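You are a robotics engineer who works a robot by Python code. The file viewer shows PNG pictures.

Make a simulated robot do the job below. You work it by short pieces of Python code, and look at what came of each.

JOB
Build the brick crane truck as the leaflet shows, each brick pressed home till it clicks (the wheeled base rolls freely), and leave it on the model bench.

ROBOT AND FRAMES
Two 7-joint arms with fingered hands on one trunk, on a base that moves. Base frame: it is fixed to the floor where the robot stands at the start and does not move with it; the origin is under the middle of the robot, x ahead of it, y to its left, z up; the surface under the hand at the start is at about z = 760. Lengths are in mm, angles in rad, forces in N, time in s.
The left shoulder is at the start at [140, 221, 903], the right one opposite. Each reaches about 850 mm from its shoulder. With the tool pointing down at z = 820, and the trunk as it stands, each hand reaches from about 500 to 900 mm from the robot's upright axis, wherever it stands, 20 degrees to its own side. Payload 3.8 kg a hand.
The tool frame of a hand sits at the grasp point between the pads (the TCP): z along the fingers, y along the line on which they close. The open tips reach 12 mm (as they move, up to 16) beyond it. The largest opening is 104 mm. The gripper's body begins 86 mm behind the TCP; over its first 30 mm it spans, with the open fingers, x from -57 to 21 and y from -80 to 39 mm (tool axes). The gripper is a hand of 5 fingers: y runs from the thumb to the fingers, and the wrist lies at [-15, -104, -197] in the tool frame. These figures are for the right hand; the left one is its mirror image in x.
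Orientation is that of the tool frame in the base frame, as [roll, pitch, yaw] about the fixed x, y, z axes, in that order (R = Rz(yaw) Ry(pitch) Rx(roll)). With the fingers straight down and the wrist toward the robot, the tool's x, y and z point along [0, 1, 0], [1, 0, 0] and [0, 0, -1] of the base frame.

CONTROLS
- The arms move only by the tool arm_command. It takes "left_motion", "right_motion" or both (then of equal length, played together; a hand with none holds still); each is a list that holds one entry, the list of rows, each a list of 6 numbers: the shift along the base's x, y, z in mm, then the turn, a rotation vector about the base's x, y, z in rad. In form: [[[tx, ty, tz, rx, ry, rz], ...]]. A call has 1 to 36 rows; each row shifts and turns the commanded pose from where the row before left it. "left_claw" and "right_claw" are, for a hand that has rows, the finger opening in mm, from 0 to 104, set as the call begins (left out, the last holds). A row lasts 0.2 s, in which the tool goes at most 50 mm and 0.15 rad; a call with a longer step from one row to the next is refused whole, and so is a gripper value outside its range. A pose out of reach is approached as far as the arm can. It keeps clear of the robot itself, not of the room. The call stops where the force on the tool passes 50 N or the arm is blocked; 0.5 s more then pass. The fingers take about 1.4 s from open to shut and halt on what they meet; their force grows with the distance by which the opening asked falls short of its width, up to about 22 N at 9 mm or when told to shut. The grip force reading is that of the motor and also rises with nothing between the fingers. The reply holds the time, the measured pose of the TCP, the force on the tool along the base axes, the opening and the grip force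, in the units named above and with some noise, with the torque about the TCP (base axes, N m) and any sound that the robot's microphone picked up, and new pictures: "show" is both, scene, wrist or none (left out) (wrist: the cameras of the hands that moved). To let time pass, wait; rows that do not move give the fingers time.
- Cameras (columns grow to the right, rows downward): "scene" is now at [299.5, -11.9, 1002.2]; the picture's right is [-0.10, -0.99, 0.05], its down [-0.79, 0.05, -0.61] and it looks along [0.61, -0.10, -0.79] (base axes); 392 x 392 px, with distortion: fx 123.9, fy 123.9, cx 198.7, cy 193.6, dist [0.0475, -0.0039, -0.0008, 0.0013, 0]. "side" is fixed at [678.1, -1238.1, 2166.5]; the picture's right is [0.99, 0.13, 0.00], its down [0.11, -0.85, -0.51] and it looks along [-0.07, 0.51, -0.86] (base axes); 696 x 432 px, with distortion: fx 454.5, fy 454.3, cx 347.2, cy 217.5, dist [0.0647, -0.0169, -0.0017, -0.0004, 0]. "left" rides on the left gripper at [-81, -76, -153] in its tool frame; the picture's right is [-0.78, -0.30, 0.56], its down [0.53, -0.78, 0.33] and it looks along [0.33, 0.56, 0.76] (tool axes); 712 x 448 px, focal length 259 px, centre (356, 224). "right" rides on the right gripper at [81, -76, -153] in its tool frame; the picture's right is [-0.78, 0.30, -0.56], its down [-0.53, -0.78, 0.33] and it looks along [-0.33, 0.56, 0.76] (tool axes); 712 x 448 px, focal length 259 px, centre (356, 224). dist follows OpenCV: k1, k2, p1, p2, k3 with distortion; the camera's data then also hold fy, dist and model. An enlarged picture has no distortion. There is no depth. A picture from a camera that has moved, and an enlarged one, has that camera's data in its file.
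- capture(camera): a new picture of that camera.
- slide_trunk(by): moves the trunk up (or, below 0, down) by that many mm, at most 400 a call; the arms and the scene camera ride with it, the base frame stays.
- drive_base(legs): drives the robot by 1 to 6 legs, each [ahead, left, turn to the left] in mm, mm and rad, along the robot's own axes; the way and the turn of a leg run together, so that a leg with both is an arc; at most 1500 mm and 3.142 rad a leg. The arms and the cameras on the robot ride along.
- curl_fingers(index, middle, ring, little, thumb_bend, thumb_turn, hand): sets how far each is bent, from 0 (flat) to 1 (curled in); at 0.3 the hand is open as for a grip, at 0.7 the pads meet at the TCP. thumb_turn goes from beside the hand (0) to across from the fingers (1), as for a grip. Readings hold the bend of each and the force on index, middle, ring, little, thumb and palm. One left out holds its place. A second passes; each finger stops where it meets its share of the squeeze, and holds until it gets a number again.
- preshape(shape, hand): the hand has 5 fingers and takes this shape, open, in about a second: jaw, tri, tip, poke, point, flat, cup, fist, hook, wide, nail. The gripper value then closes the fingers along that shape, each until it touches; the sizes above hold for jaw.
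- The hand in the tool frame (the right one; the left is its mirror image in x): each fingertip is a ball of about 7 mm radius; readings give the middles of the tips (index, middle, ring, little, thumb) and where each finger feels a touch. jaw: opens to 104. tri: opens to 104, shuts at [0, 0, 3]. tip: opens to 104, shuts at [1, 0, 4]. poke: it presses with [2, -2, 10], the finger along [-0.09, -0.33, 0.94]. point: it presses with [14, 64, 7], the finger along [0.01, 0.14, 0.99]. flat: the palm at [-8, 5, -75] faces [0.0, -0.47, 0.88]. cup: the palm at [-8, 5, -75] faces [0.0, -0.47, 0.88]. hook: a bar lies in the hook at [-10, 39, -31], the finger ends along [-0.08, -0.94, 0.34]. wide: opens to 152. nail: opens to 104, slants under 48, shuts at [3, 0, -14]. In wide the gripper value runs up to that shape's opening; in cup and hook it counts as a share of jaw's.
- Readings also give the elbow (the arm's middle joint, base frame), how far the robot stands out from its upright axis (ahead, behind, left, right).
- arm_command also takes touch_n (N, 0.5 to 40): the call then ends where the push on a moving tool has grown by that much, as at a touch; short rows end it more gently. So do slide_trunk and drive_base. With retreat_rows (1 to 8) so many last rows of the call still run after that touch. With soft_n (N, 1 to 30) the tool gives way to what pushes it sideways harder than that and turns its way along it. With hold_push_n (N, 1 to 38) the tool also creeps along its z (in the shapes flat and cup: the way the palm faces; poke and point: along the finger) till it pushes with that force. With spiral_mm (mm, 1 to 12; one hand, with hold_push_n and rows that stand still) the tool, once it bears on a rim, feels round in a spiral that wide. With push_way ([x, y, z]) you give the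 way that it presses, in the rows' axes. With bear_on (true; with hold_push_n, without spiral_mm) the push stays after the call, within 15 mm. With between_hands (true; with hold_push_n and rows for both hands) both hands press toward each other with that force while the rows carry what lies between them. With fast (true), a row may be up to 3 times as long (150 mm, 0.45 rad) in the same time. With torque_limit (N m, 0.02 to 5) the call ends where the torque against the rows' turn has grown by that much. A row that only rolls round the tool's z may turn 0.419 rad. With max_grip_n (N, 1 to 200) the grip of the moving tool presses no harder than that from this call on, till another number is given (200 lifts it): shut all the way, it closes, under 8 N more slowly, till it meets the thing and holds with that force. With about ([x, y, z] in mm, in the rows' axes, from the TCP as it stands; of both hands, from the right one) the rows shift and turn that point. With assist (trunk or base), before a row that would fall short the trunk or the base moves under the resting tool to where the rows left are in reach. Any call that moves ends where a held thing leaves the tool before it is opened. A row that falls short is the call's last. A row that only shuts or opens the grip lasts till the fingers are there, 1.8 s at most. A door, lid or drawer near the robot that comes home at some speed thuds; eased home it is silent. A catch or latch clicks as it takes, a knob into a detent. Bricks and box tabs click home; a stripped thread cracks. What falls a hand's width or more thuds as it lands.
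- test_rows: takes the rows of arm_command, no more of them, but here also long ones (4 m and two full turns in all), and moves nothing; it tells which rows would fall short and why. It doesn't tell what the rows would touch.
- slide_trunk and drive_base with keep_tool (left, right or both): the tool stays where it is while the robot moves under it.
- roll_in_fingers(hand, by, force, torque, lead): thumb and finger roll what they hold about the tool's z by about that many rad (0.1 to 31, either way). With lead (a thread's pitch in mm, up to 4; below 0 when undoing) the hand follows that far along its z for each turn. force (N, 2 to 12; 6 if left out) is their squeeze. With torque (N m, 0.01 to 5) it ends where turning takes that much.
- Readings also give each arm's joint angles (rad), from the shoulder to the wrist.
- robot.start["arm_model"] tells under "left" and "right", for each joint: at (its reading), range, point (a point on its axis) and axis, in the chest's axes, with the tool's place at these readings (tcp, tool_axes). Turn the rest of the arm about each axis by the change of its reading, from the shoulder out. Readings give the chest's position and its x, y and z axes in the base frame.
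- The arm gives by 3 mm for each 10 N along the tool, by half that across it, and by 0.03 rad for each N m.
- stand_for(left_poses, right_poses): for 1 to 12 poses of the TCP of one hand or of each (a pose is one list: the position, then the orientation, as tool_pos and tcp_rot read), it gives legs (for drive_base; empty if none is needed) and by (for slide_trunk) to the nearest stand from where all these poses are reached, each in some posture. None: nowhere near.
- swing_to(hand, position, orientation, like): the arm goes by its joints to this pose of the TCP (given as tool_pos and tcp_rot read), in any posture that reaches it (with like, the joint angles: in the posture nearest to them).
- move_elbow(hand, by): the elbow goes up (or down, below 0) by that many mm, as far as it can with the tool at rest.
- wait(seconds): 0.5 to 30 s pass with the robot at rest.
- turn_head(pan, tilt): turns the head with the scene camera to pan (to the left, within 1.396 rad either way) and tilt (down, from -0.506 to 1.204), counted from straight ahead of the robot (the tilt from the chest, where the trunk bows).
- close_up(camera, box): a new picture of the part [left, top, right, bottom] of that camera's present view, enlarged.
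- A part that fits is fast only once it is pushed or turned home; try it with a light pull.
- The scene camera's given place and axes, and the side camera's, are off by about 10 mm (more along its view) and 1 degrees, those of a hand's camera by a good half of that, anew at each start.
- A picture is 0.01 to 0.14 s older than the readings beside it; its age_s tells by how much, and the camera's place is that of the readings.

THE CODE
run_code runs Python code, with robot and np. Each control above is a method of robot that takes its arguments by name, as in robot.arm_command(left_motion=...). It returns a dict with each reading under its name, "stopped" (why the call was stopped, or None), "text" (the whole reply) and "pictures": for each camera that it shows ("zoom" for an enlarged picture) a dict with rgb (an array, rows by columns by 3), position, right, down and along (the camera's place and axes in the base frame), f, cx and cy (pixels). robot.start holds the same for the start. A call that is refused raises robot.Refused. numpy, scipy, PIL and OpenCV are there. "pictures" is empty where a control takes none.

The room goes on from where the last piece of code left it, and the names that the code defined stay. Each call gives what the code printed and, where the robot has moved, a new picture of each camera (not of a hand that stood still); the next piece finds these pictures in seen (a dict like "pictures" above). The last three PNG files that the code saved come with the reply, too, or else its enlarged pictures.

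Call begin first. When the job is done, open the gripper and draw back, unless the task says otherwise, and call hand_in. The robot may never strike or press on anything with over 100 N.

Request:
begin()

```text
The code runs in /workdir/runs/start0.
clock: 0.0
left_tool_pos: [479.9, 1.2, 1073.7]
left_tcp_rot: [-3.141, 0.0, 1.571]
left_wrist_force: [-0.4, 0.8, 0.9]
left_moment: [0.01, -0.02, 0.0]
left_opening: 103.8
left_grip_force: 0.1
left_shape: jaw
left_bend: [0.3, 0.3, 0.3, 0.3, 0.3, 0.97]
left_finger forces: [0.1, 0.0, 0.0, 0.1, 0.0, 0.0]
left_fingertips: [[-5.6, 58.3, 3.1], [10.1, 58.6, 4.2], [27.8, 59.6, -0.5], [43.0, 57.0, -19.4], [0.3, -58.7, 1.1]]
left_joint angles: [2.7, 0.319, -1.133, 1.564, 1.569, -2.011, 1.244]
left_elbow: [358.8, 286.8, 1082.9]
right_tool_pos: [386.8, -442.4, 979.4]
right_tcp_rot: [-3.141, 0.0, 1.57]
right_wrist_force: [0.9, 0.7, 0.3]
right_moment: [0.03, 0.03, 0.0]
right_opening: 103.8
right_grip_force: 0.0
right_shape: jaw
right_bend: [0.3, 0.3, 0.3, 0.3, 0.3, 0.97]
right_finger forces: [0.0, 0.0, 0.0, 0.1, 0.0, 0.0]
right_fingertips: [[6.1, 57.8, 3.4], [-10.7, 59.0, 3.6], [-27.6, 58.9, 0.6], [-42.5, 57.5, -19.5], [0.6, -59.0, 1.6]]
right_joint angles: [1.511, 2.32, -0.445, 1.986, 2.225, -1.356, 0.028]
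right_elbow: [-9.8, -443.3, 1027.4]
trunk travel left (down, up): [-25.0, 431.0]
robot x, y, heading: [-1.3, -0.0, -0.003]
stands out: [555.0, 316.0, 361.0, 510.0]
chest position: [104.9, 0.2, 921.6]
chest axes: [[0.8861, 0.0, -0.4634], [0.0, 1.0, 0.0001], [0.4634, -0.0001, 0.8861]]
head pan, tilt: [-0.112, 0.429]
at 0 s; pictures: scene, right, left, side
```

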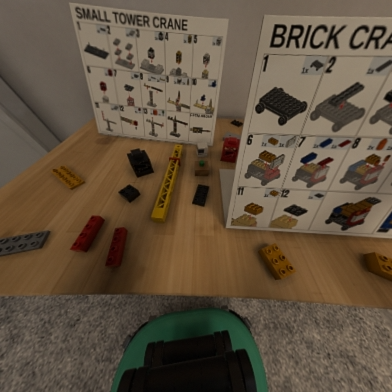

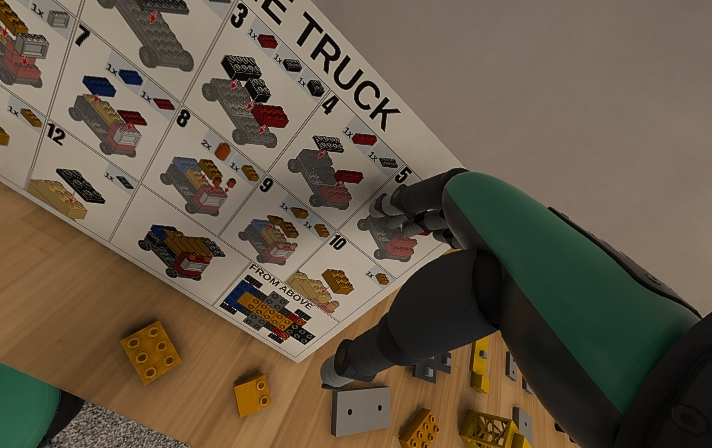

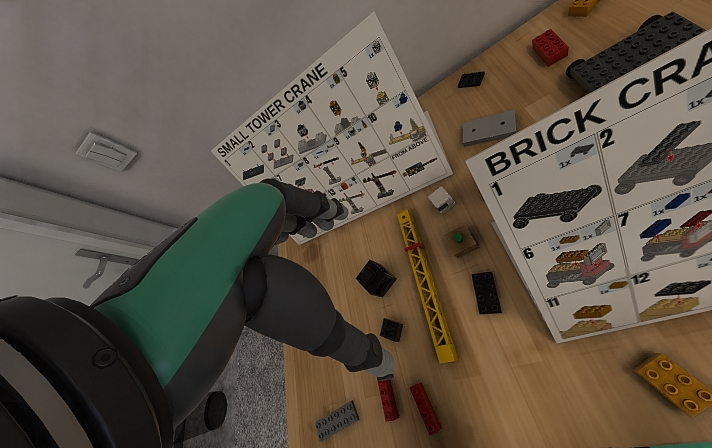

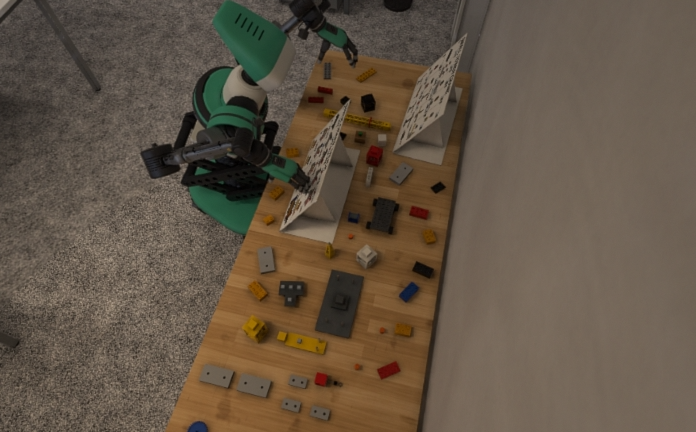

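```python
from PIL import Image
import json
def save(p,name):
    Image.fromarray(p['rgb'] if isinstance(p,dict) else p).save(name)
print(robot.start.keys())
print(robot.start['arm_model'])
r=robot.close_up(camera='side',box=[170,40,480,240]); print(r['text']); save(r['pictures']['zoom'],'a.png')
r=robot.close_up(camera='side',box=[160,220,470,432]); save(r['pictures']['zoom'],'b.png')
print(r['pictures']['zoom']['rgb'].shape, {k:v for k,v in r['pictures']['zoom'].items() if k!='rgb'})
```

```text
dict_keys(['stopped', 'text', 'clock', 'left_tool_pos', 'left_tcp_rot', 'left_wrist_force', 'left_moment', 'left_opening', 'left_grip_force', 'left_shape', 'left_bend', 'left_finger forces', 'left_fingertips', 'left_joint angles', 'left_elbow', 'right_tool_pos', 'right_tcp_rot', 'right_wrist_force', 'right_moment', 'right_opening', 'right_grip_force', 'right_shape', 'right_bend', 'right_finger forces', 'right_fingertips', 'right_joint angles', 'right_elbow', 'trunk travel left (down, up)', 'robot x, y, heading', 'stands out', 'chest position', 'chest axes', 'head pan, tilt', 'pictures', 'arm_model'])
{'left': {'at': [2.69933, 0.31957, -1.13202, 1.56416, 1.56905, -2.0101, 1.24442], 'range': [[-1.15192, 2.96706], [-0.40143, 2.56563], [-2.56563, 2.56563], [0.03491, 2.51327], [-2.86234, 2.86234], [-2.00713, 2.00713], [-3.00197, 3.00197]], 'point': [[39.6, 152.2, 0.1], [39.6, 221.2, 0.1], [75.2, 248.7, 75.3], [150.4, 287.5, 263.7], [135.2, 207.0, 335.6], [77.3, 15.8, 434.8], [126.9, 15.8, 411.2]], 'axis': [[0.0, -1.0, 0.0001], [-0.904, 0.0001, 0.4276], [-0.406, -0.3142, -0.8582], [0.8754, -0.4034, -0.2664], [0.2598, 0.8573, -0.4445], [-0.4061, -0.3206, -0.8557], [-0.9034, 0.0, 0.4288]], 'slides': [False, False, False, False, False, False, False], 'tcp': [261.2, 0.8, 308.4], 'tool_axes':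 [[0.0, 1.0, 0.0], [0.8861, 0.0, 0.4635], [0.4635, 0.0, -0.8861]]}, 'right': {'at': [1.51128, 2.31867, -0.44541, 1.98601, 2.22582, -1.3563, 0.02862], 'range': [[-1.15192, 2.96706], [-0.40143, 2.56563], [-2.56563, 2.56563], [0.03491, 2.51327], [-2.86234, 2.86234], [-2.00713, 2.00713], [-3.00197, 3.00197]], 'point': [[39.6, -152.0, 0.1], [39.6, -221.0, 0.2], [-19.9, -285.2, 3.7], [-147.8, -443.8, 38.0], [-97.6, -464.2, 132.6], [38.7, -458.0, 309.1], [88.4, -458.0, 285.5]], 'axis': [[0.0, -1.0, 0.0001], [-0.0592, -0.0001, -0.9982], [-0.6789, -0.7331, 0.0403], [-0.6349, 0.6138, 0.4692], [0.6112, 0.0276, 0.791], [0.0121, -0.9996, 0.0256], [0.9034, 0.0, -0.4288]], 'slides': [False, False, False, False, False, False, False], 'tcp': [222.7, -443.0, 182.7], 'tool_axes': [[0.0002, 1.0, 0.0003], [0.8862, -0.0003, 0.4634], [0.4634, 0.0002, -0.8862]]}}
2.19 times; it has an f, cx and cy of its own
(434, 696, 3) {'position': array([  678.1, -1238.1,  2166.5]), 'right': array([0.9917, 0.1285, 0.    ]), 'down': array([ 0.1105, -0.853 , -0.5101]), 'along': array([-0.0655,  0.5058, -0.8601]), 'f': 941.2, 'cx': 413.0, 'cy': -5.4, 'age_s': 0.135}
at 0 s; pictures: a.png, b.png
```

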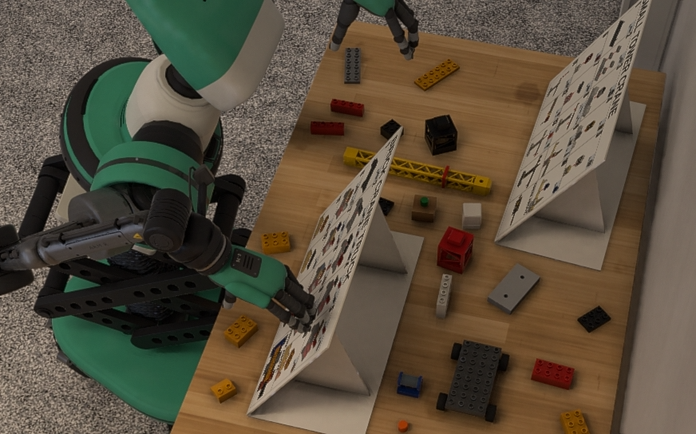

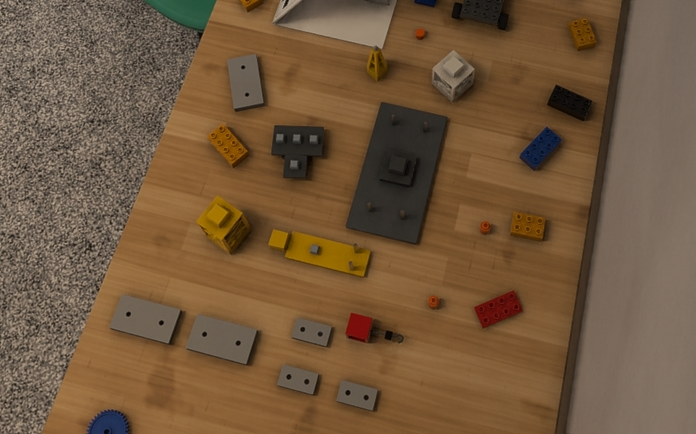

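```python
r=robot.turn_head(pan=-0.7,tilt=0.25); print(r['text'])
```

```text
clock: 1.4
left_tool_pos: [479.9, 1.2, 1073.7]
left_tcp_rot: [-3.141, 0.0, 1.571]
left_wrist_force: [-0.5, 0.5, -0.3]
left_moment: [0.0, 0.01, -0.01]
left_opening: 103.8
left_grip_force: 0.0
left_shape: jaw
left_bend: [0.3, 0.3, 0.3, 0.3, 0.3, 0.97]
left_finger forces: [0.0, 0.0, 0.0, 0.0, 0.0, 0.1]
left_fingertips: [[-5.6, 58.3, 3.1], [10.1, 58.6, 4.2], [27.8, 59.6, -0.5], [43.0, 57.0, -19.4], [0.3, -58.7, 1.1]]
left_joint angles: [2.7, 0.319, -1.133, 1.564, 1.569, -2.011, 1.244]
left_elbow: [358.8, 286.8, 1082.9]
right_tool_pos: [386.8, -442.4, 979.4]
right_tcp_rot: [-3.141, 0.0, 1.57]
right_wrist_force: [0.2, 0.8, -0.6]
right_moment: [0.05, 0.0, 0.03]
right_opening: 103.8
right_grip_force: 0.0
right_shape: jaw
right_bend: [0.3, 0.3, 0.3, 0.3, 0.3, 0.97]
right_finger forces: [0.1, 0.0, 0.1, 0.0, 0.0, 0.0]
right_fingertips: [[6.1, 57.8, 3.4], [-10.7, 59.0, 3.6], [-27.6, 58.9, 0.6], [-42.5, 57.5, -19.5], [0.6, -59.0, 1.6]]
right_joint angles: [1.511, 2.32, -0.445, 1.986, 2.225, -1.356, 0.028]
right_elbow: [-9.8, -443.3, 1027.4]
trunk travel left (down, up): [-25.0, 431.0]
robot x, y, heading: [-1.3, -0.0, -0.003]
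stands out: [555.0, 316.0, 361.0, 510.0]
chest position: [104.9, 0.2, 921.6]
chest axes: [[0.8861, 0.0, -0.4634], [0.0, 1.0, 0.0001], [0.4634, -0.0001, 0.8861]]
head pan, tilt: [-0.702, 0.251]
at 1 s; pictures: scene, side
```

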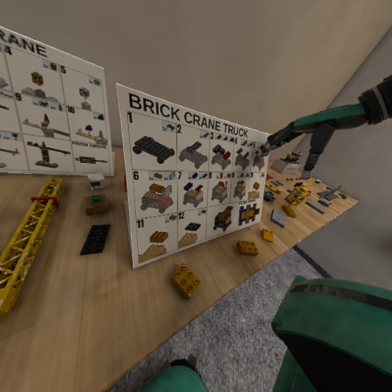

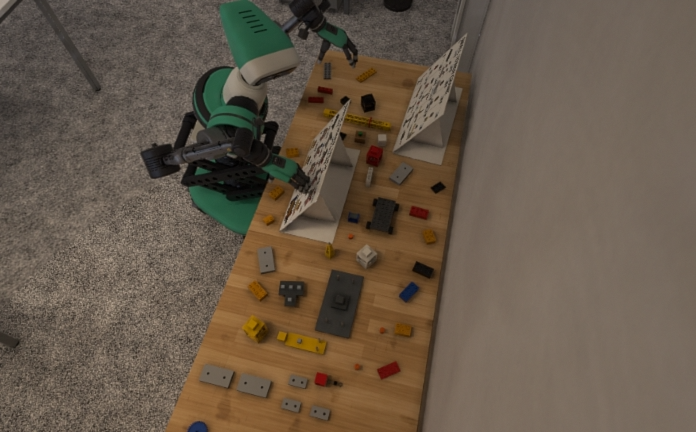

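```python
r=robot.close_up(camera='scene',box=[115,100,205,190]); save(r['pictures']['zoom'],'a.png'); print(r['text'],r['pictures']['zoom']['rgb'].shape)
r=robot.close_up(camera='right',box=[170,0,370,150]); save(r['pictures']['zoom'],'b.png'); print(r['text'],r['pictures']['zoom']['rgb'].shape)
r=robot.close_up(camera='right',box=[200,250,330,360]); save(r['pictures']['zoom'],'c.png'); print(r['text'],r['pictures']['zoom']['rgb'].shape)
```

```text
4.43 times; it has an f, cx and cy of its own (392, 392, 3)
2.99 times; it has an f, cx and cy of its own (448, 712, 3)
4.07 times; it has an f, cx and cy of its own (448, 712, 3)
at 1 s; pictures: a.png, b.png, c.png
```

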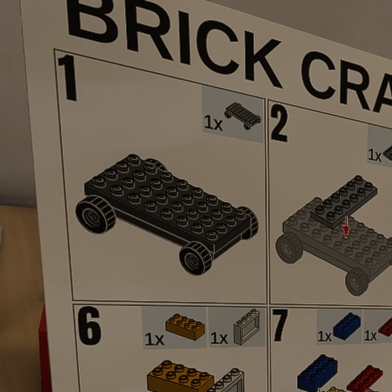

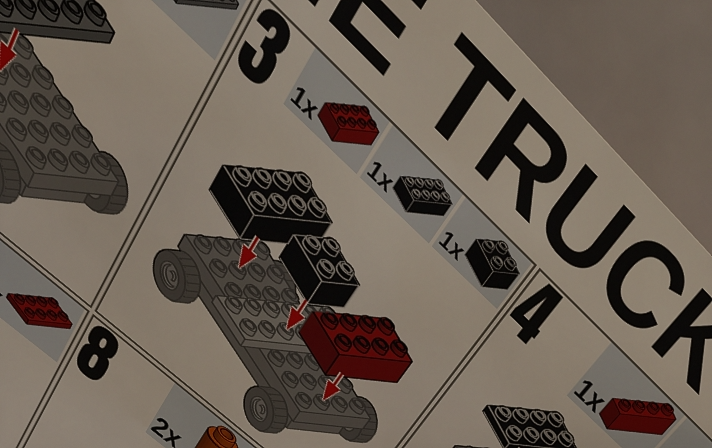

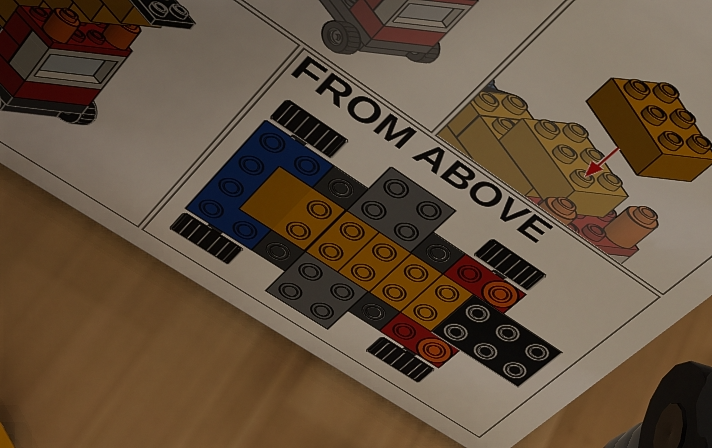

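```python
import cv2, time
from scipy.spatial.transform import Rotation as Rot
np.set_printoptions(precision=2,suppress=True,linewidth=160)
def camR(p): 
    R=np.array([p['right'],p['down'],p['along']],float)
    u,s,vt=np.linalg.svd(R); return u@vt
def Kd(p):
    K=np.array([[p.get('fx',p['f']),0,p['cx']],[0,p.get('fy',p['f']),p['cy']],[0,0,1.]])
    d=np.array(p['dist'],float) if p.get('dist') is not None else np.zeros(5)
    return K,d
def ray(p,uv):
    K,d=Kd(p)
    uv=np.array(uv,float).reshape(-1,1,2)
    n=cv2.undistortPointsIter(uv,K,d,None,None,(3,100,1e-9)).reshape(-1,2)
    v=np.c_[n,np.ones(len(n))]@camR(p)
    return v/np.linalg.norm(v,axis=1)[:,None]
def onz(p,uv,z):
    v=ray(p,uv); o=np.array(p['position'],float)
    return np.squeeze(o+v*((z-o[2])/v[:,2])[:,None])
def proj(p,X):
    X=np.array(X,float).reshape(-1,3)
    c=(X-np.array(p['position']))@camR(p).T
    K,d=Kd(p)
    x=c[:,0]/c[:,2]; y=c[:,1]/c[:,2]; r2=x*x+y*y
    k=1+d[0]*r2+d[1]*r2*r2+d[4]*r2**3
    xd=x*k+2*d[2]*x*y+d[3]*(r2+2*x*x); yd=y*k+d[2]*(r2+2*y*y)+2*d[3]*x*y
    return np.c_[K[0,0]*xd+K[0,2],K[1,1]*yd+K[1,2]]
def tri(obs):
    A=np.zeros((3,3));b=np.zeros(3)
    for p,uv in obs:
        v=ray(p,uv)[0];M=np.eye(3)-np.outer(v,v);A+=M;b+=M@np.array(p['position'])
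    X=np.linalg.solve(A,b)
    return X,[np.round(proj(p,X)[0]-uv,1) for p,uv in obs]
S0=robot.start['pictures']
print({k:v for k,v in S0['scene'].items() if k!='rgb'})
sc=seen['scene']
print(tri([(S0['left'],(557,342)),(sc,(133,268)),(S0['scene'],(226,227))]))
print(tri([(S0['left'],(466,160)),(sc,(116,83)),(S0['scene'],(264,15)),(S0['side'],(348,102))]))
print(tri([(S0['right'],(298,362)),(S0['side'],(281,230))]))
print(onz(S0['right'],[(298,362),(0,183)],760))
print(onz(S0['left'],[(557,342),(712,311)],760))
```

```text
{'position': array([ 299.5,  -11.9, 1002.2]), 'right': array([-0.1 , -0.99,  0.05]), 'down': array([-0.79,  0.05, -0.61]), 'along': array([ 0.61, -0.1 , -0.79]), 'f': 123.9, 'cx': 198.7, 'cy': 193.6, 'fy': 123.9, 'dist': array([ 0.05, -0.  , -0.  ,  0.  ,  0.  ]), 'model': 'radial', 'age_s': 0.131}
(array([393.58, -92.83, 766.57]), [array([ 2. , -1.9]), array([-4.6,  3.3]), array([ 2.1, -0.3])])
(array([ 538.62, -110.43, 1015.24]), [array([4.2, 5. ]), array([-7.1, -5.4]), array([ 4.9, -8.8]), array([1.1, 2. ])])
(array([ 342.62, -506.58,  782.97]), [array([ 0.8, -7.6]), array([-2.5,  0.3])])
[[ 336.08 -519.1   760.  ]
 [ 378.88 -155.73  760.  ]]
[[ 392.26  -89.61  760.  ]
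 [ 369.99 -238.44  760.  ]]
at 1 s; pictures: none, as the robot has not moved
```

```python
def warp(p,O,ex,ey,W,H,s):
    u,v=np.meshgrid((np.arange(int(W*s))+.5)/s,(np.arange(int(H*s))+.5)/s)
    X=np.array(O)+u[...,None]*np.array(ex)+v[...,None]*np.array(ey)
    q=proj(p,X.reshape(-1,3)).reshape(u.shape+(2,)).astype(np.float32)
    im=cv2.remap(p['rgb'],q[...,0],q[...,1],cv2.INTER_CUBIC)
    h,w=p['rgb'].shape[:2]
    m=(q[...,0]>=1)&(q[...,0]<=w-2)&(q[...,1]>=1)&(q[...,1]<=h-2)
    return im,m
def zoom_on(cam,pts,base=None,pad=2):
    base=base or robot.capture(camera=cam)['pictures'][cam]
    q=proj(base,pts); h,w=base['rgb'].shape[:2]
    b=[max(0,q[:,0].min()-pad),max(0,q[:,1].min()-pad),min(w,q[:,0].max()+pad),min(h,q[:,1].max()+pad)]
    return robot.close_up(camera=cam,box=[int(x) for x in b])['pictures']['zoom']
def bright(im,g=0.7,k=1.15):
    return (np.clip((im/255.)**g*k,0,1)*255).astype(np.uint8)
def rect(cam,O,ex,ey,W,H,s,base=None):
    O=np.array(O,float)
    z=zoom_on(cam,[O,O+W*ex,O+H*ey,O+W*ex+H*ey],base)
    return warp(z,O,ex,ey,W,H,s)[0]
BL=np.array([393,-91,762.]);BR=np.array([336,-519,762.])
lex=(BR-BL)/np.linalg.norm(BR-BL)
n=np.array([-lex[1],lex[0],0])
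if n[0]<0:n=-n
for tilt in [0.3]:
    up=n*np.sin(tilt)+np.array([0,0,np.cos(tilt)])
    O=BL+up*300
    ims=[warp(p,O-10*lex,lex,-up,460,320,1.5)[0] for p in (S0['right'],S0['left'],sc)]
    for i,nm in zip(ims,'abc'): save(i,nm+'.png')
```

```text
at 1 s; pictures: a.png, b.png, c.png
```

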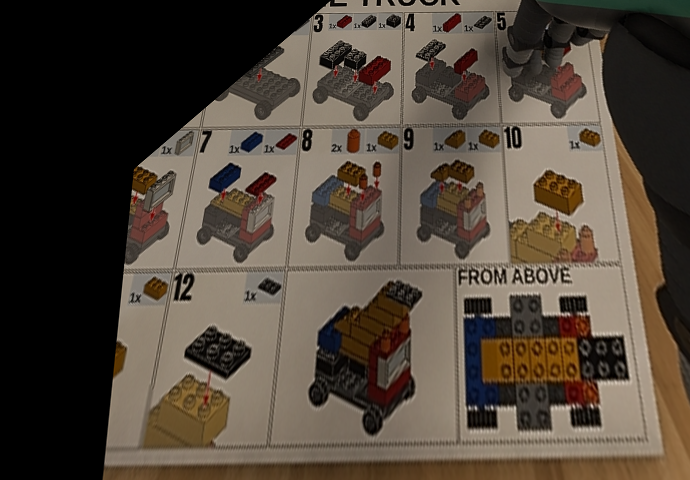

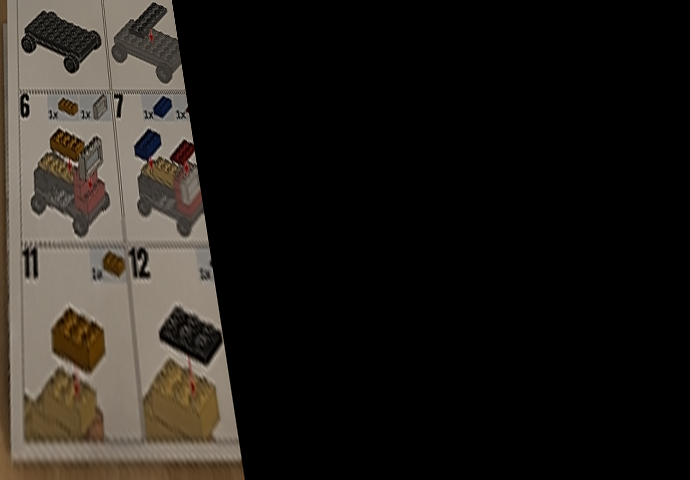

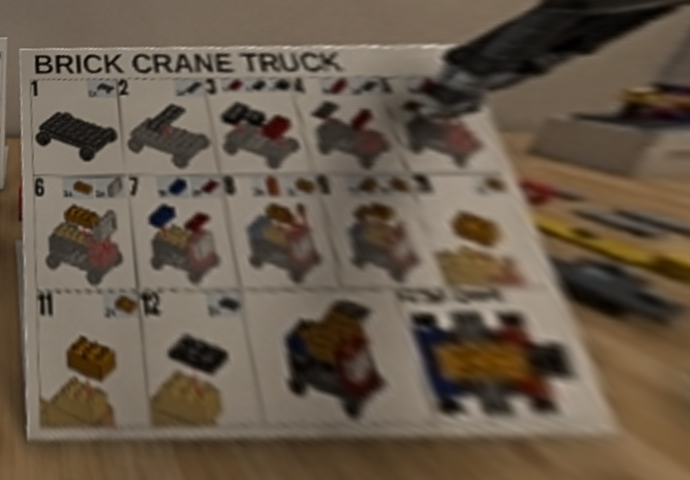

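```python
tilt=0.5
up=n*np.sin(tilt)+np.array([0,0,np.cos(tilt)])
O=BL+up*300
pr=robot.capture(camera='right')['pictures']['right']
save(warp(pr,O-10*lex,lex,-up,460,320,1.5)[0],'a.png')
def panel(cam,u0,v0,W,H,base=None,s=None):
    s=s or 900/max(W,H)
    return bright(rect(cam,O+u0*lex-v0*up,lex,-up,W,H,s,base))
save(panel('right',185,25,95,90,pr),'b.png')
save(panel('right',265,25,95,90,pr),'c.png')
```

```text
at 1 s; pictures: a.png, b.png, c.png
```

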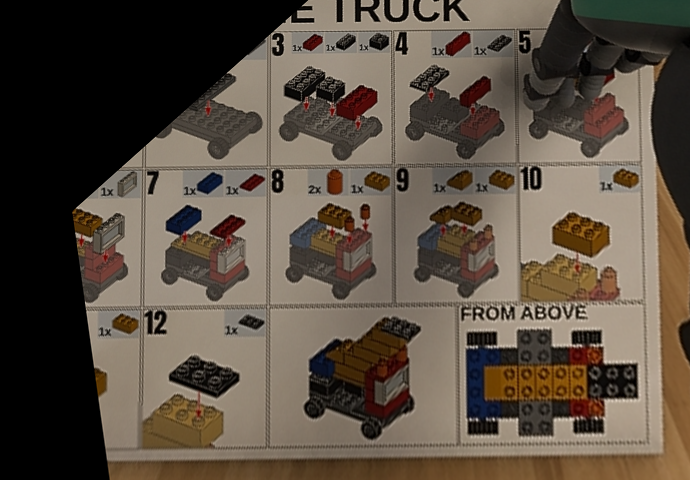

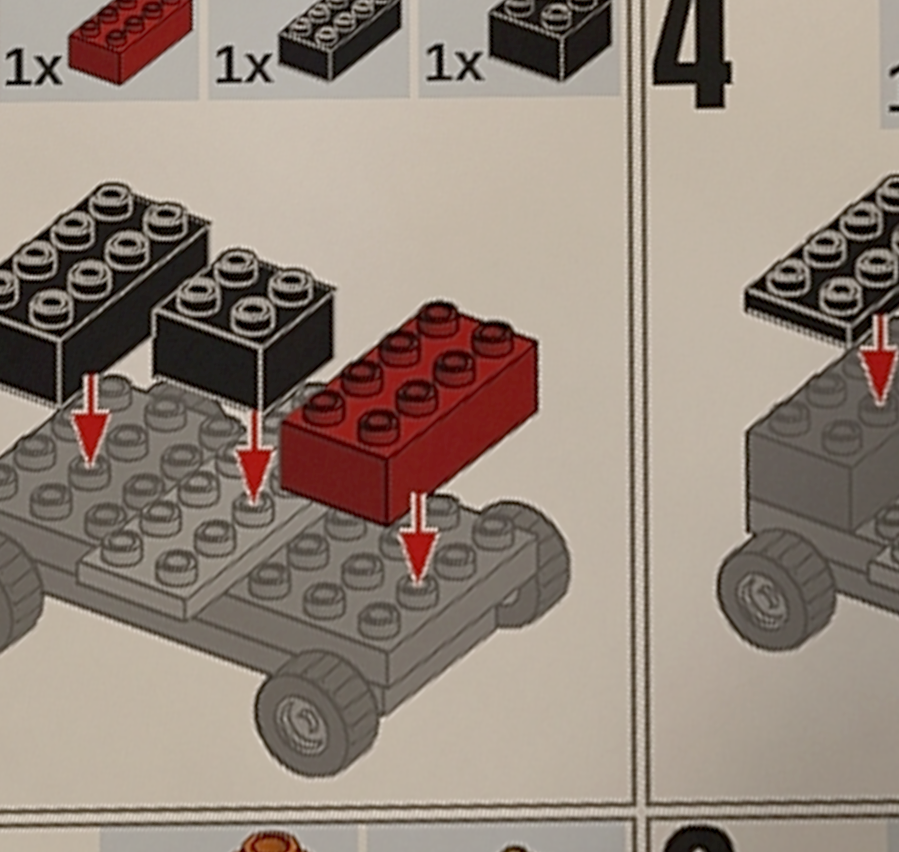

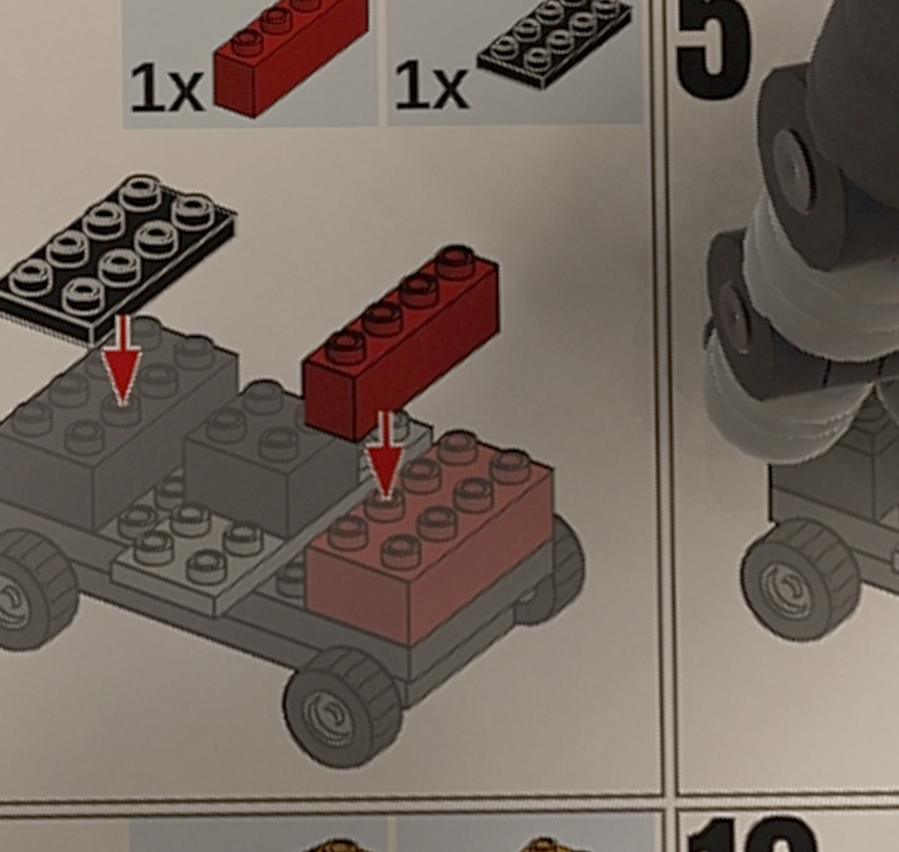

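```python
save(panel('right',85,110,88,95,pr),'a.png')
save(panel('right',167,110,88,95,pr),'b.png')
save(panel('right',250,110,88,95,pr),'c.png')
```

```text
at 1 s; pictures: a.png, b.png, c.png
```

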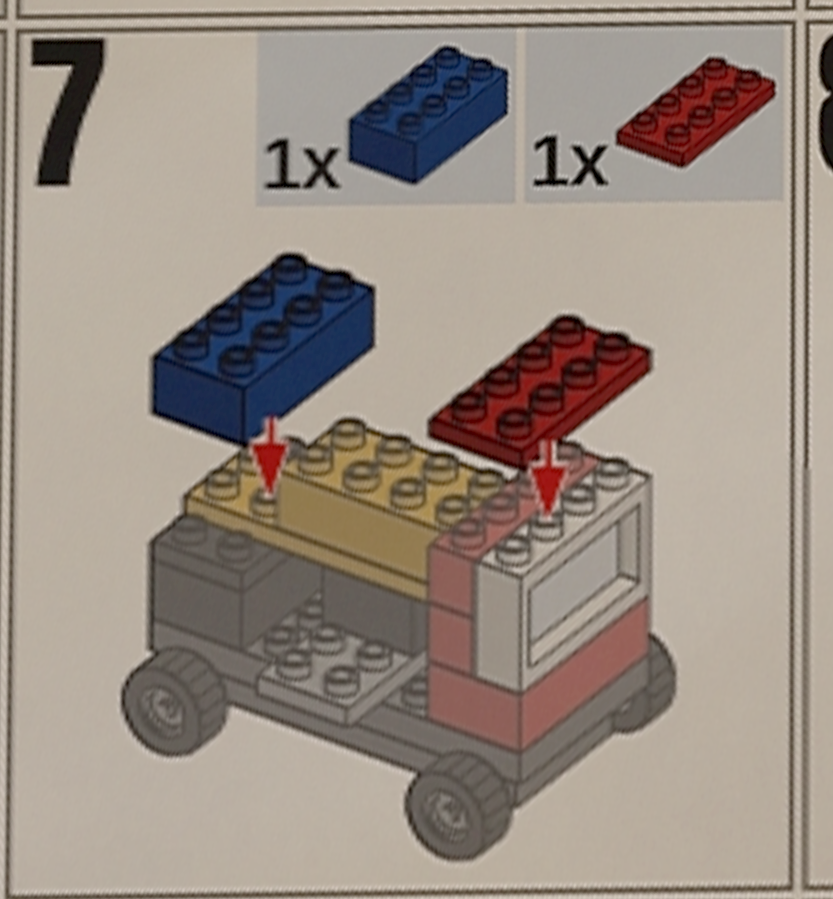

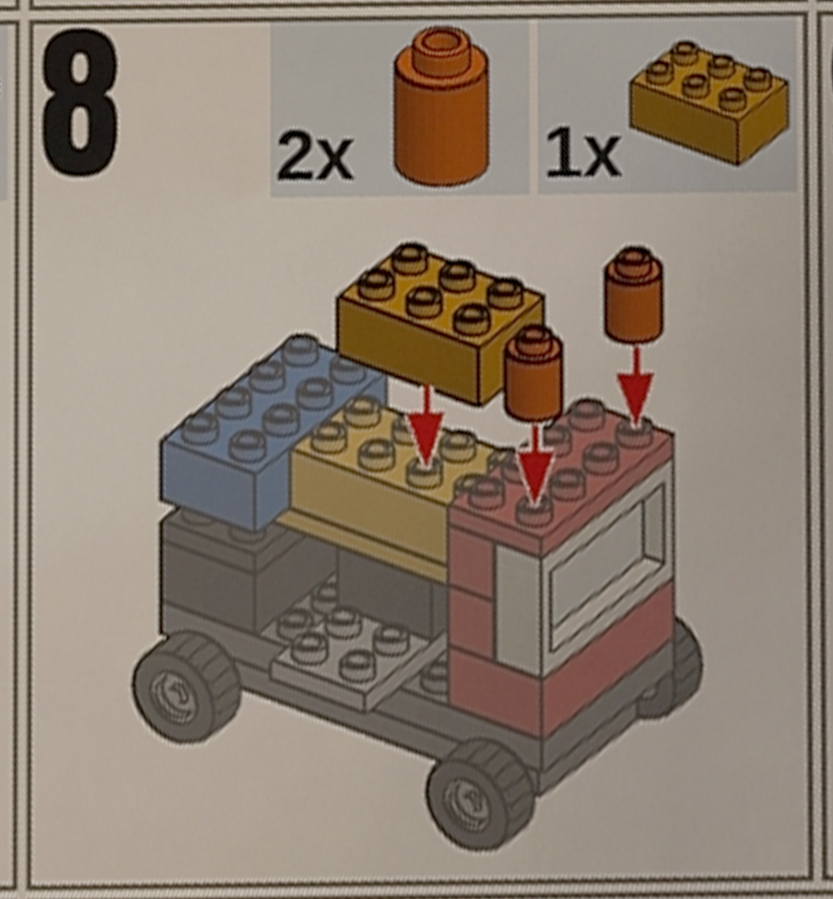

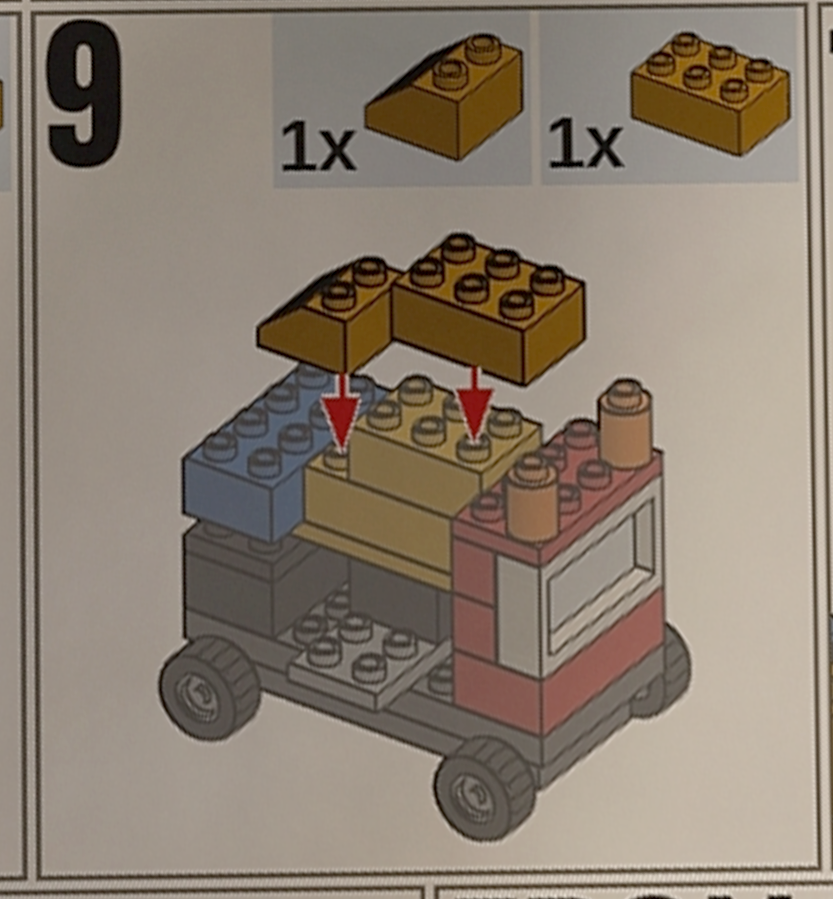

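```python
save(panel('right',333,110,88,95,pr),'a.png')
save(panel('right',180,200,100,100,pr),'b.png')
save(panel('right',294,200,128,100,pr),'c.png')
```

```text
at 1 s; pictures: a.png, b.png, c.png
```

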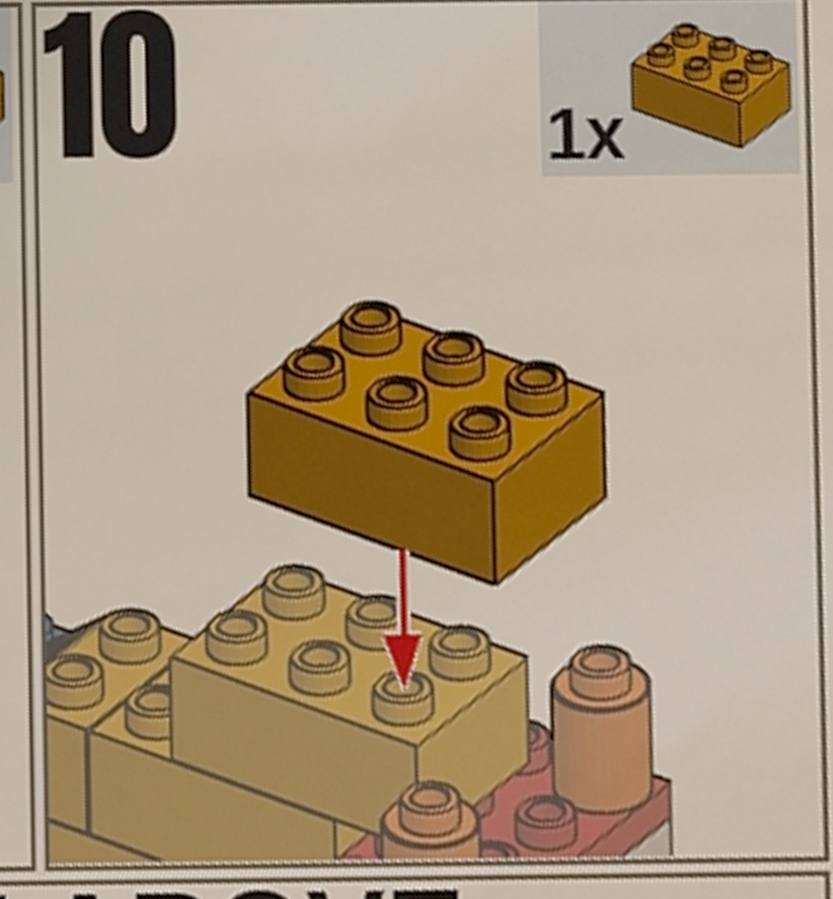

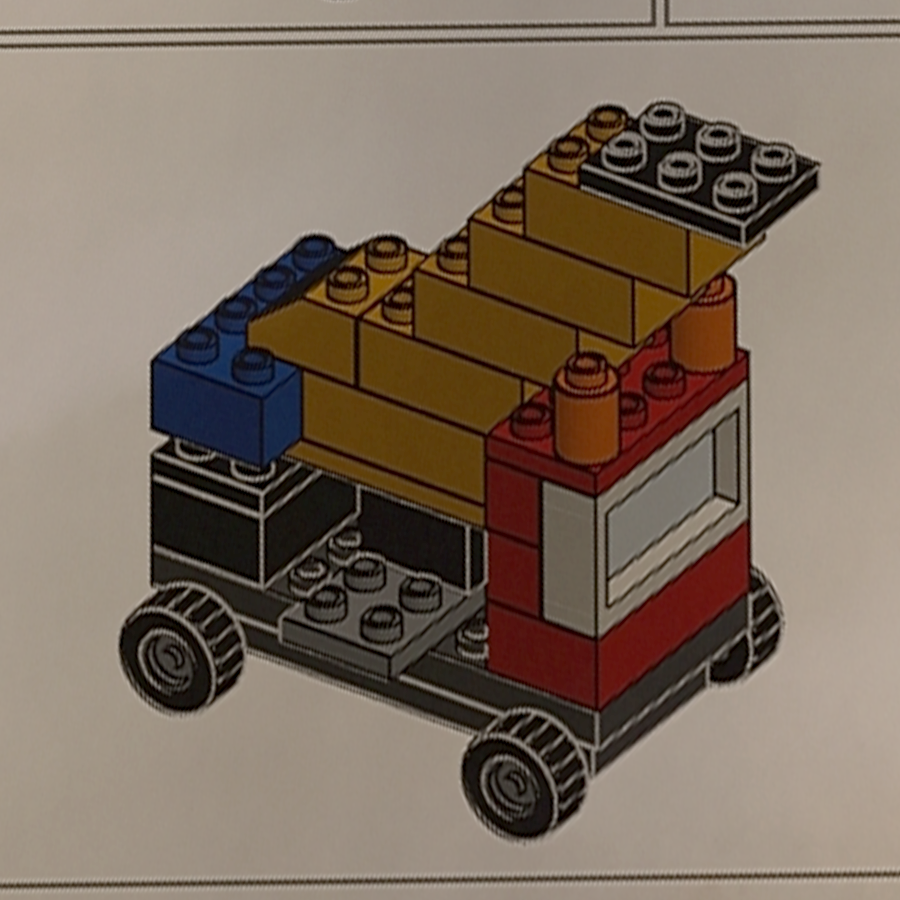

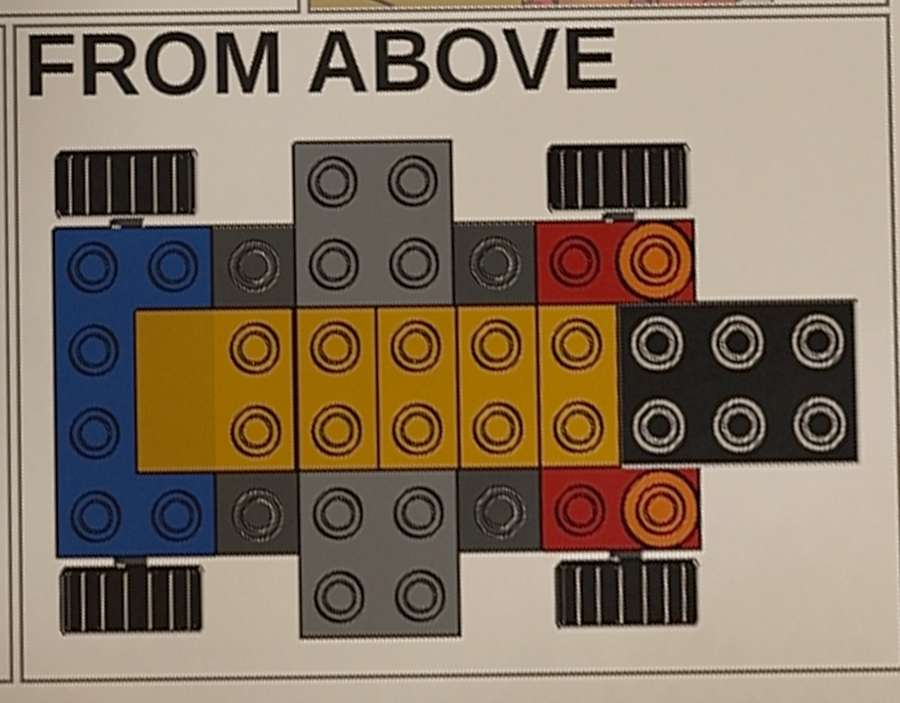

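```python
pl=robot.capture(camera='left')['pictures']['left']
save(panel('left',0,10,170,100,pl),'a.png')
save(panel('left',0,105,92,100,pl),'b.png')
save(panel('left',0,200,175,100,pl),'c.png')
```

```text
at 1 s; pictures: a.png, b.png, c.png
```

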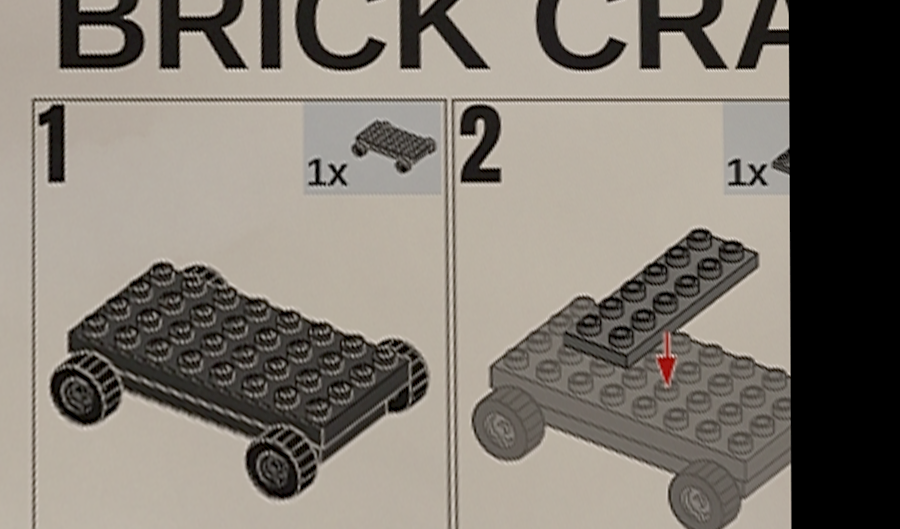

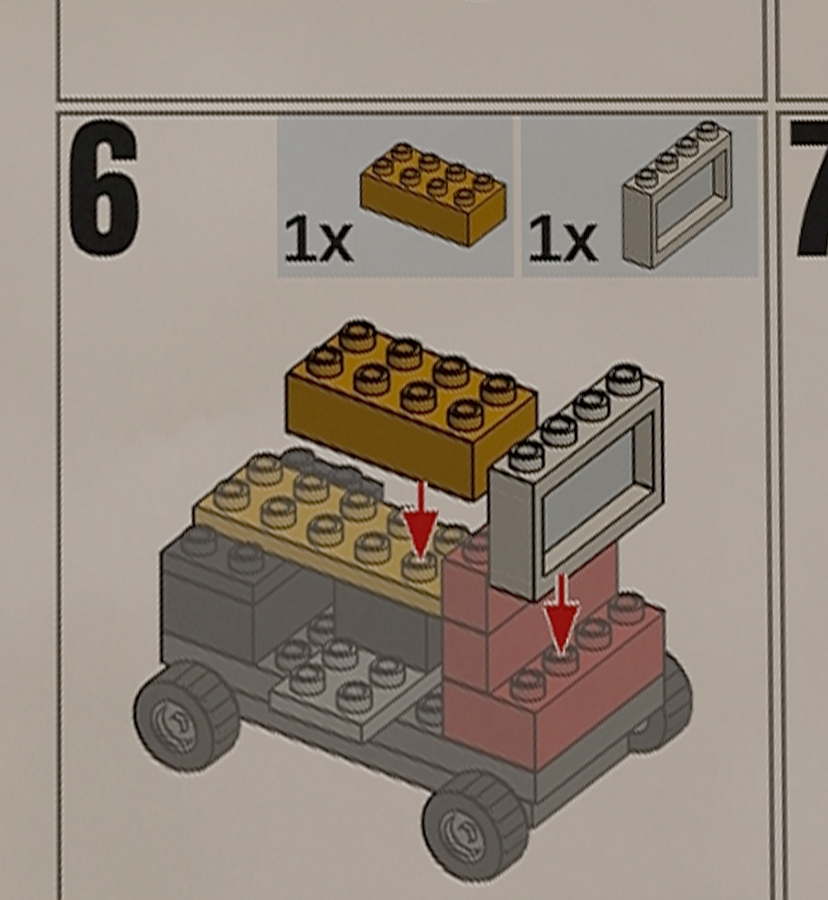

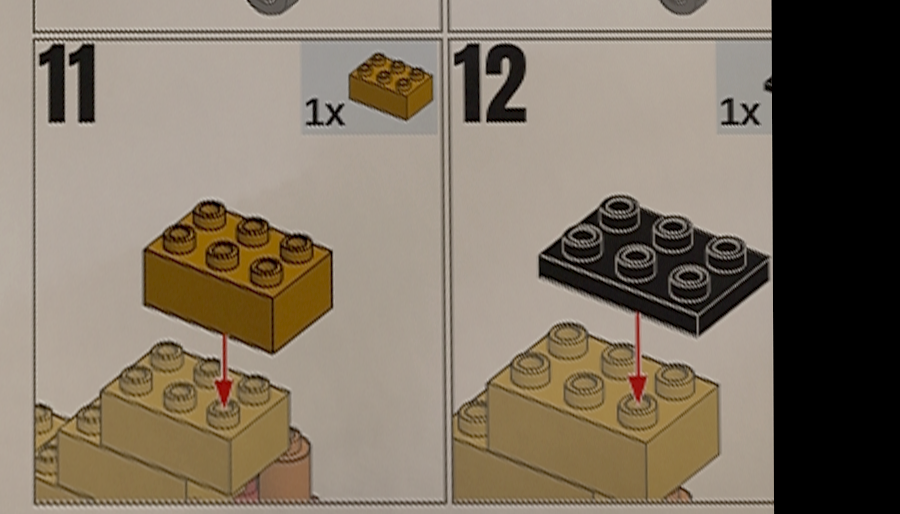

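```python
ST={}
def upd(r):
    for k,v in r.items():
        if k not in('pictures',): ST[k]=v
    return r
upd(robot.start)
def pos(h): return np.array(ST[h+'_tool_pos'],float)
def ori(h): return Rot.from_euler('xyz',ST[h+'_tcp_rot'])
def brief(r,h=None):
    hs=[h] if h else ['left','right']
    for h in hs:
        print(h,'t',r['clock'],'pos',r[h+'_tool_pos'],'rot',r[h+'_tcp_rot'],'F',r[h+'_wrist_force'],'M',r[h+'_moment'],'open',r[h+'_opening'],'grip',r[h+'_grip_force'],'ff',r[h+'_finger forces'],'stop:',r['stopped'])
    known=('clock','left_','right_','trunk travel','robot x','stands out','chest ','head pan')
    for l in r['text'].split('\n'):
        if not l.startswith(known): print('   >',l)
def rows(d,rv=(0,0,0),step=45,rstep=0.14,nmin=1):
    d=np.array(d,float);rv=np.array(rv,float)
    n=int(max(nmin,np.ceil(np.linalg.norm(d)/step),np.ceil(np.linalg.norm(rv)/rstep)))
    return [list(map(float,np.r_[d,rv]/n))]*n
def cmd(h,rw,claw=None,v=True,**k):
    a={h+'_motion':[rw]}
    if claw is not None:a[h+'_claw']=float(claw)
    r=upd(robot.arm_command(**a,**k))
    if v: brief(r,h)
    return r
Z=[0.,0,0,0,0,0]
r=cmd('right',rows([-30,-60,60]))
pr=robot.capture(camera='right')['pictures']['right']
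save(panel('right',330,15,95,100,pr),'a.png')
```

```text
right t 2.2 pos [357.4, -503.5, 1039.1] rot [3.14, -0.004, 1.572] F [0.0, 0.0, -1.0] M [-0.02, 0.01, 0.03] open 103.7 grip 0.1 ff [0.0, 0.0, 0.0, 0.0, 0.0, 0.0] stop: None
   > right joints allow a turn about the tool's z of: [1.92, -1.222]
at 2 s; pictures: scene, right, side, a.png
```

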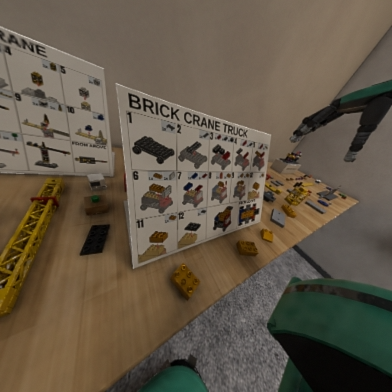

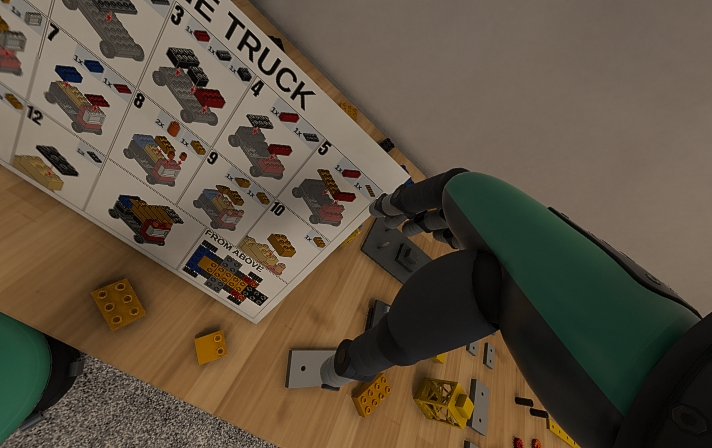

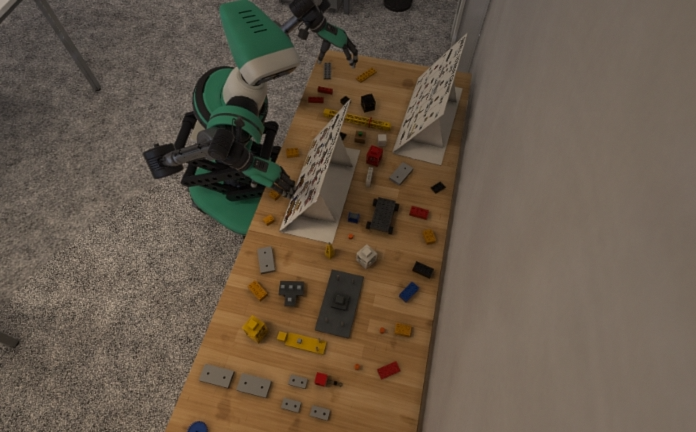

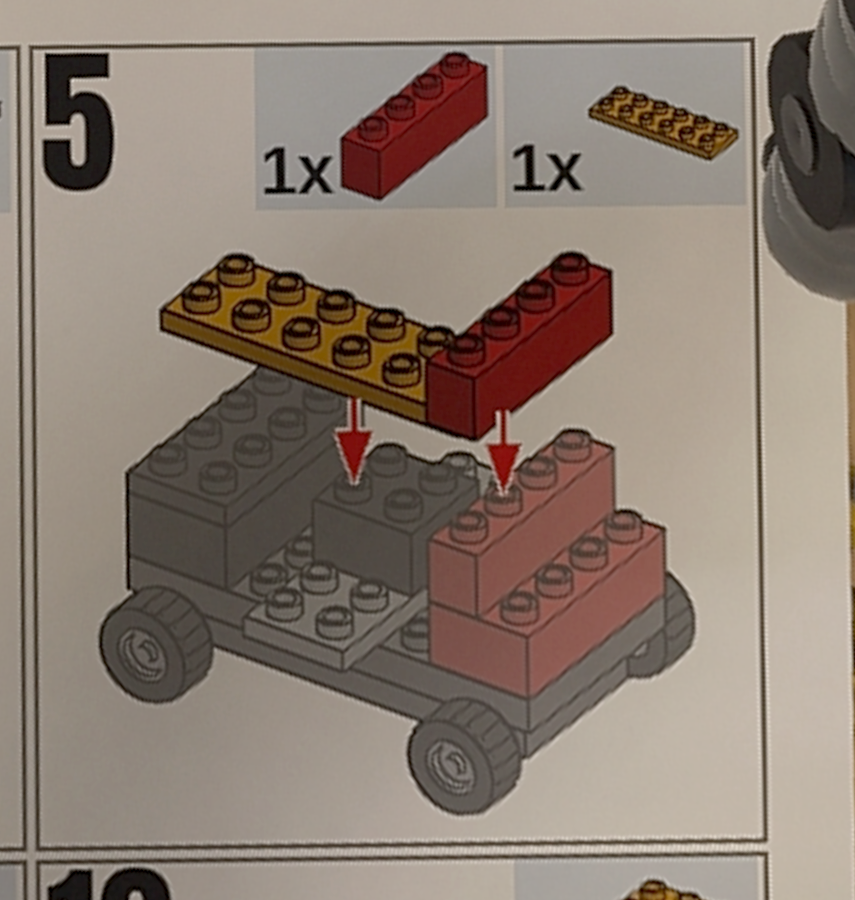

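```python
from PIL import ImageDraw
def topmap(cam,x0,x1,y0,y1,z=765,s=1.6,tiles=(1,1),base=None,grid=50,g=0.7):
    # picture: up = +x, left = +y
    base=base or robot.capture(camera=cam)['pictures'][cam]
    W=y1-y0;H=x1-x0
    out=np.zeros((int(H*s),int(W*s),3),np.uint8)
    for i in range(tiles[0]):
        for j in range(tiles[1]):
            xa=x1-H*i/tiles[0];ya=y1-W*j/tiles[1];h=H/tiles[0];w=W/tiles[1]
            try: zz=zoom_on(cam,[(xa,ya,z),(xa-h,ya,z),(xa,ya-w,z),(xa-h,ya-w,z)],base)
            except Exception as e: print(e); continue
            im,m=warp(zz,(x1,y1,z),(0,-1,0),(-1,0,0),W,H,s)
            out[m]=im[m]
    im=Image.fromarray(bright(out,g));d=ImageDraw.Draw(im)
    if grid:
        for x in np.arange(np.ceil(x0/grid)*grid,x1,grid):
            d.line([(0,(x1-x)*s),(8,(x1-x)*s)],fill=(0,255,255));d.text((10,(x1-x)*s-5),str(int(x)),fill=(0,255,255))
            for y in np.arange(np.ceil(y0/grid)*grid,y1,grid):
                d.ellipse([((y1-y)*s-1,(x1-x)*s-1),((y1-y)*s+1,(x1-x)*s+1)],fill=(0,255,255))
        for y in np.arange(np.ceil(y0/grid)*grid,y1,grid):
            d.line([((y1-y)*s,0),((y1-y)*s,8)],fill=(0,255,255));d.text(((y1-y)*s-10,10),str(int(y)),fill=(0,255,255))
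    return np.array(im)
ps=robot.capture(camera='side')['pictures']['side']
save(topmap('side',250,1000,-330,450,s=1.4,tiles=(2,2),base=ps),'a.png')
save(topmap('side',250,1000,-1050,-270,s=1.4,tiles=(2,2),base=ps),'b.png')
```

```text
at 2 s; pictures: a.png, b.png
```

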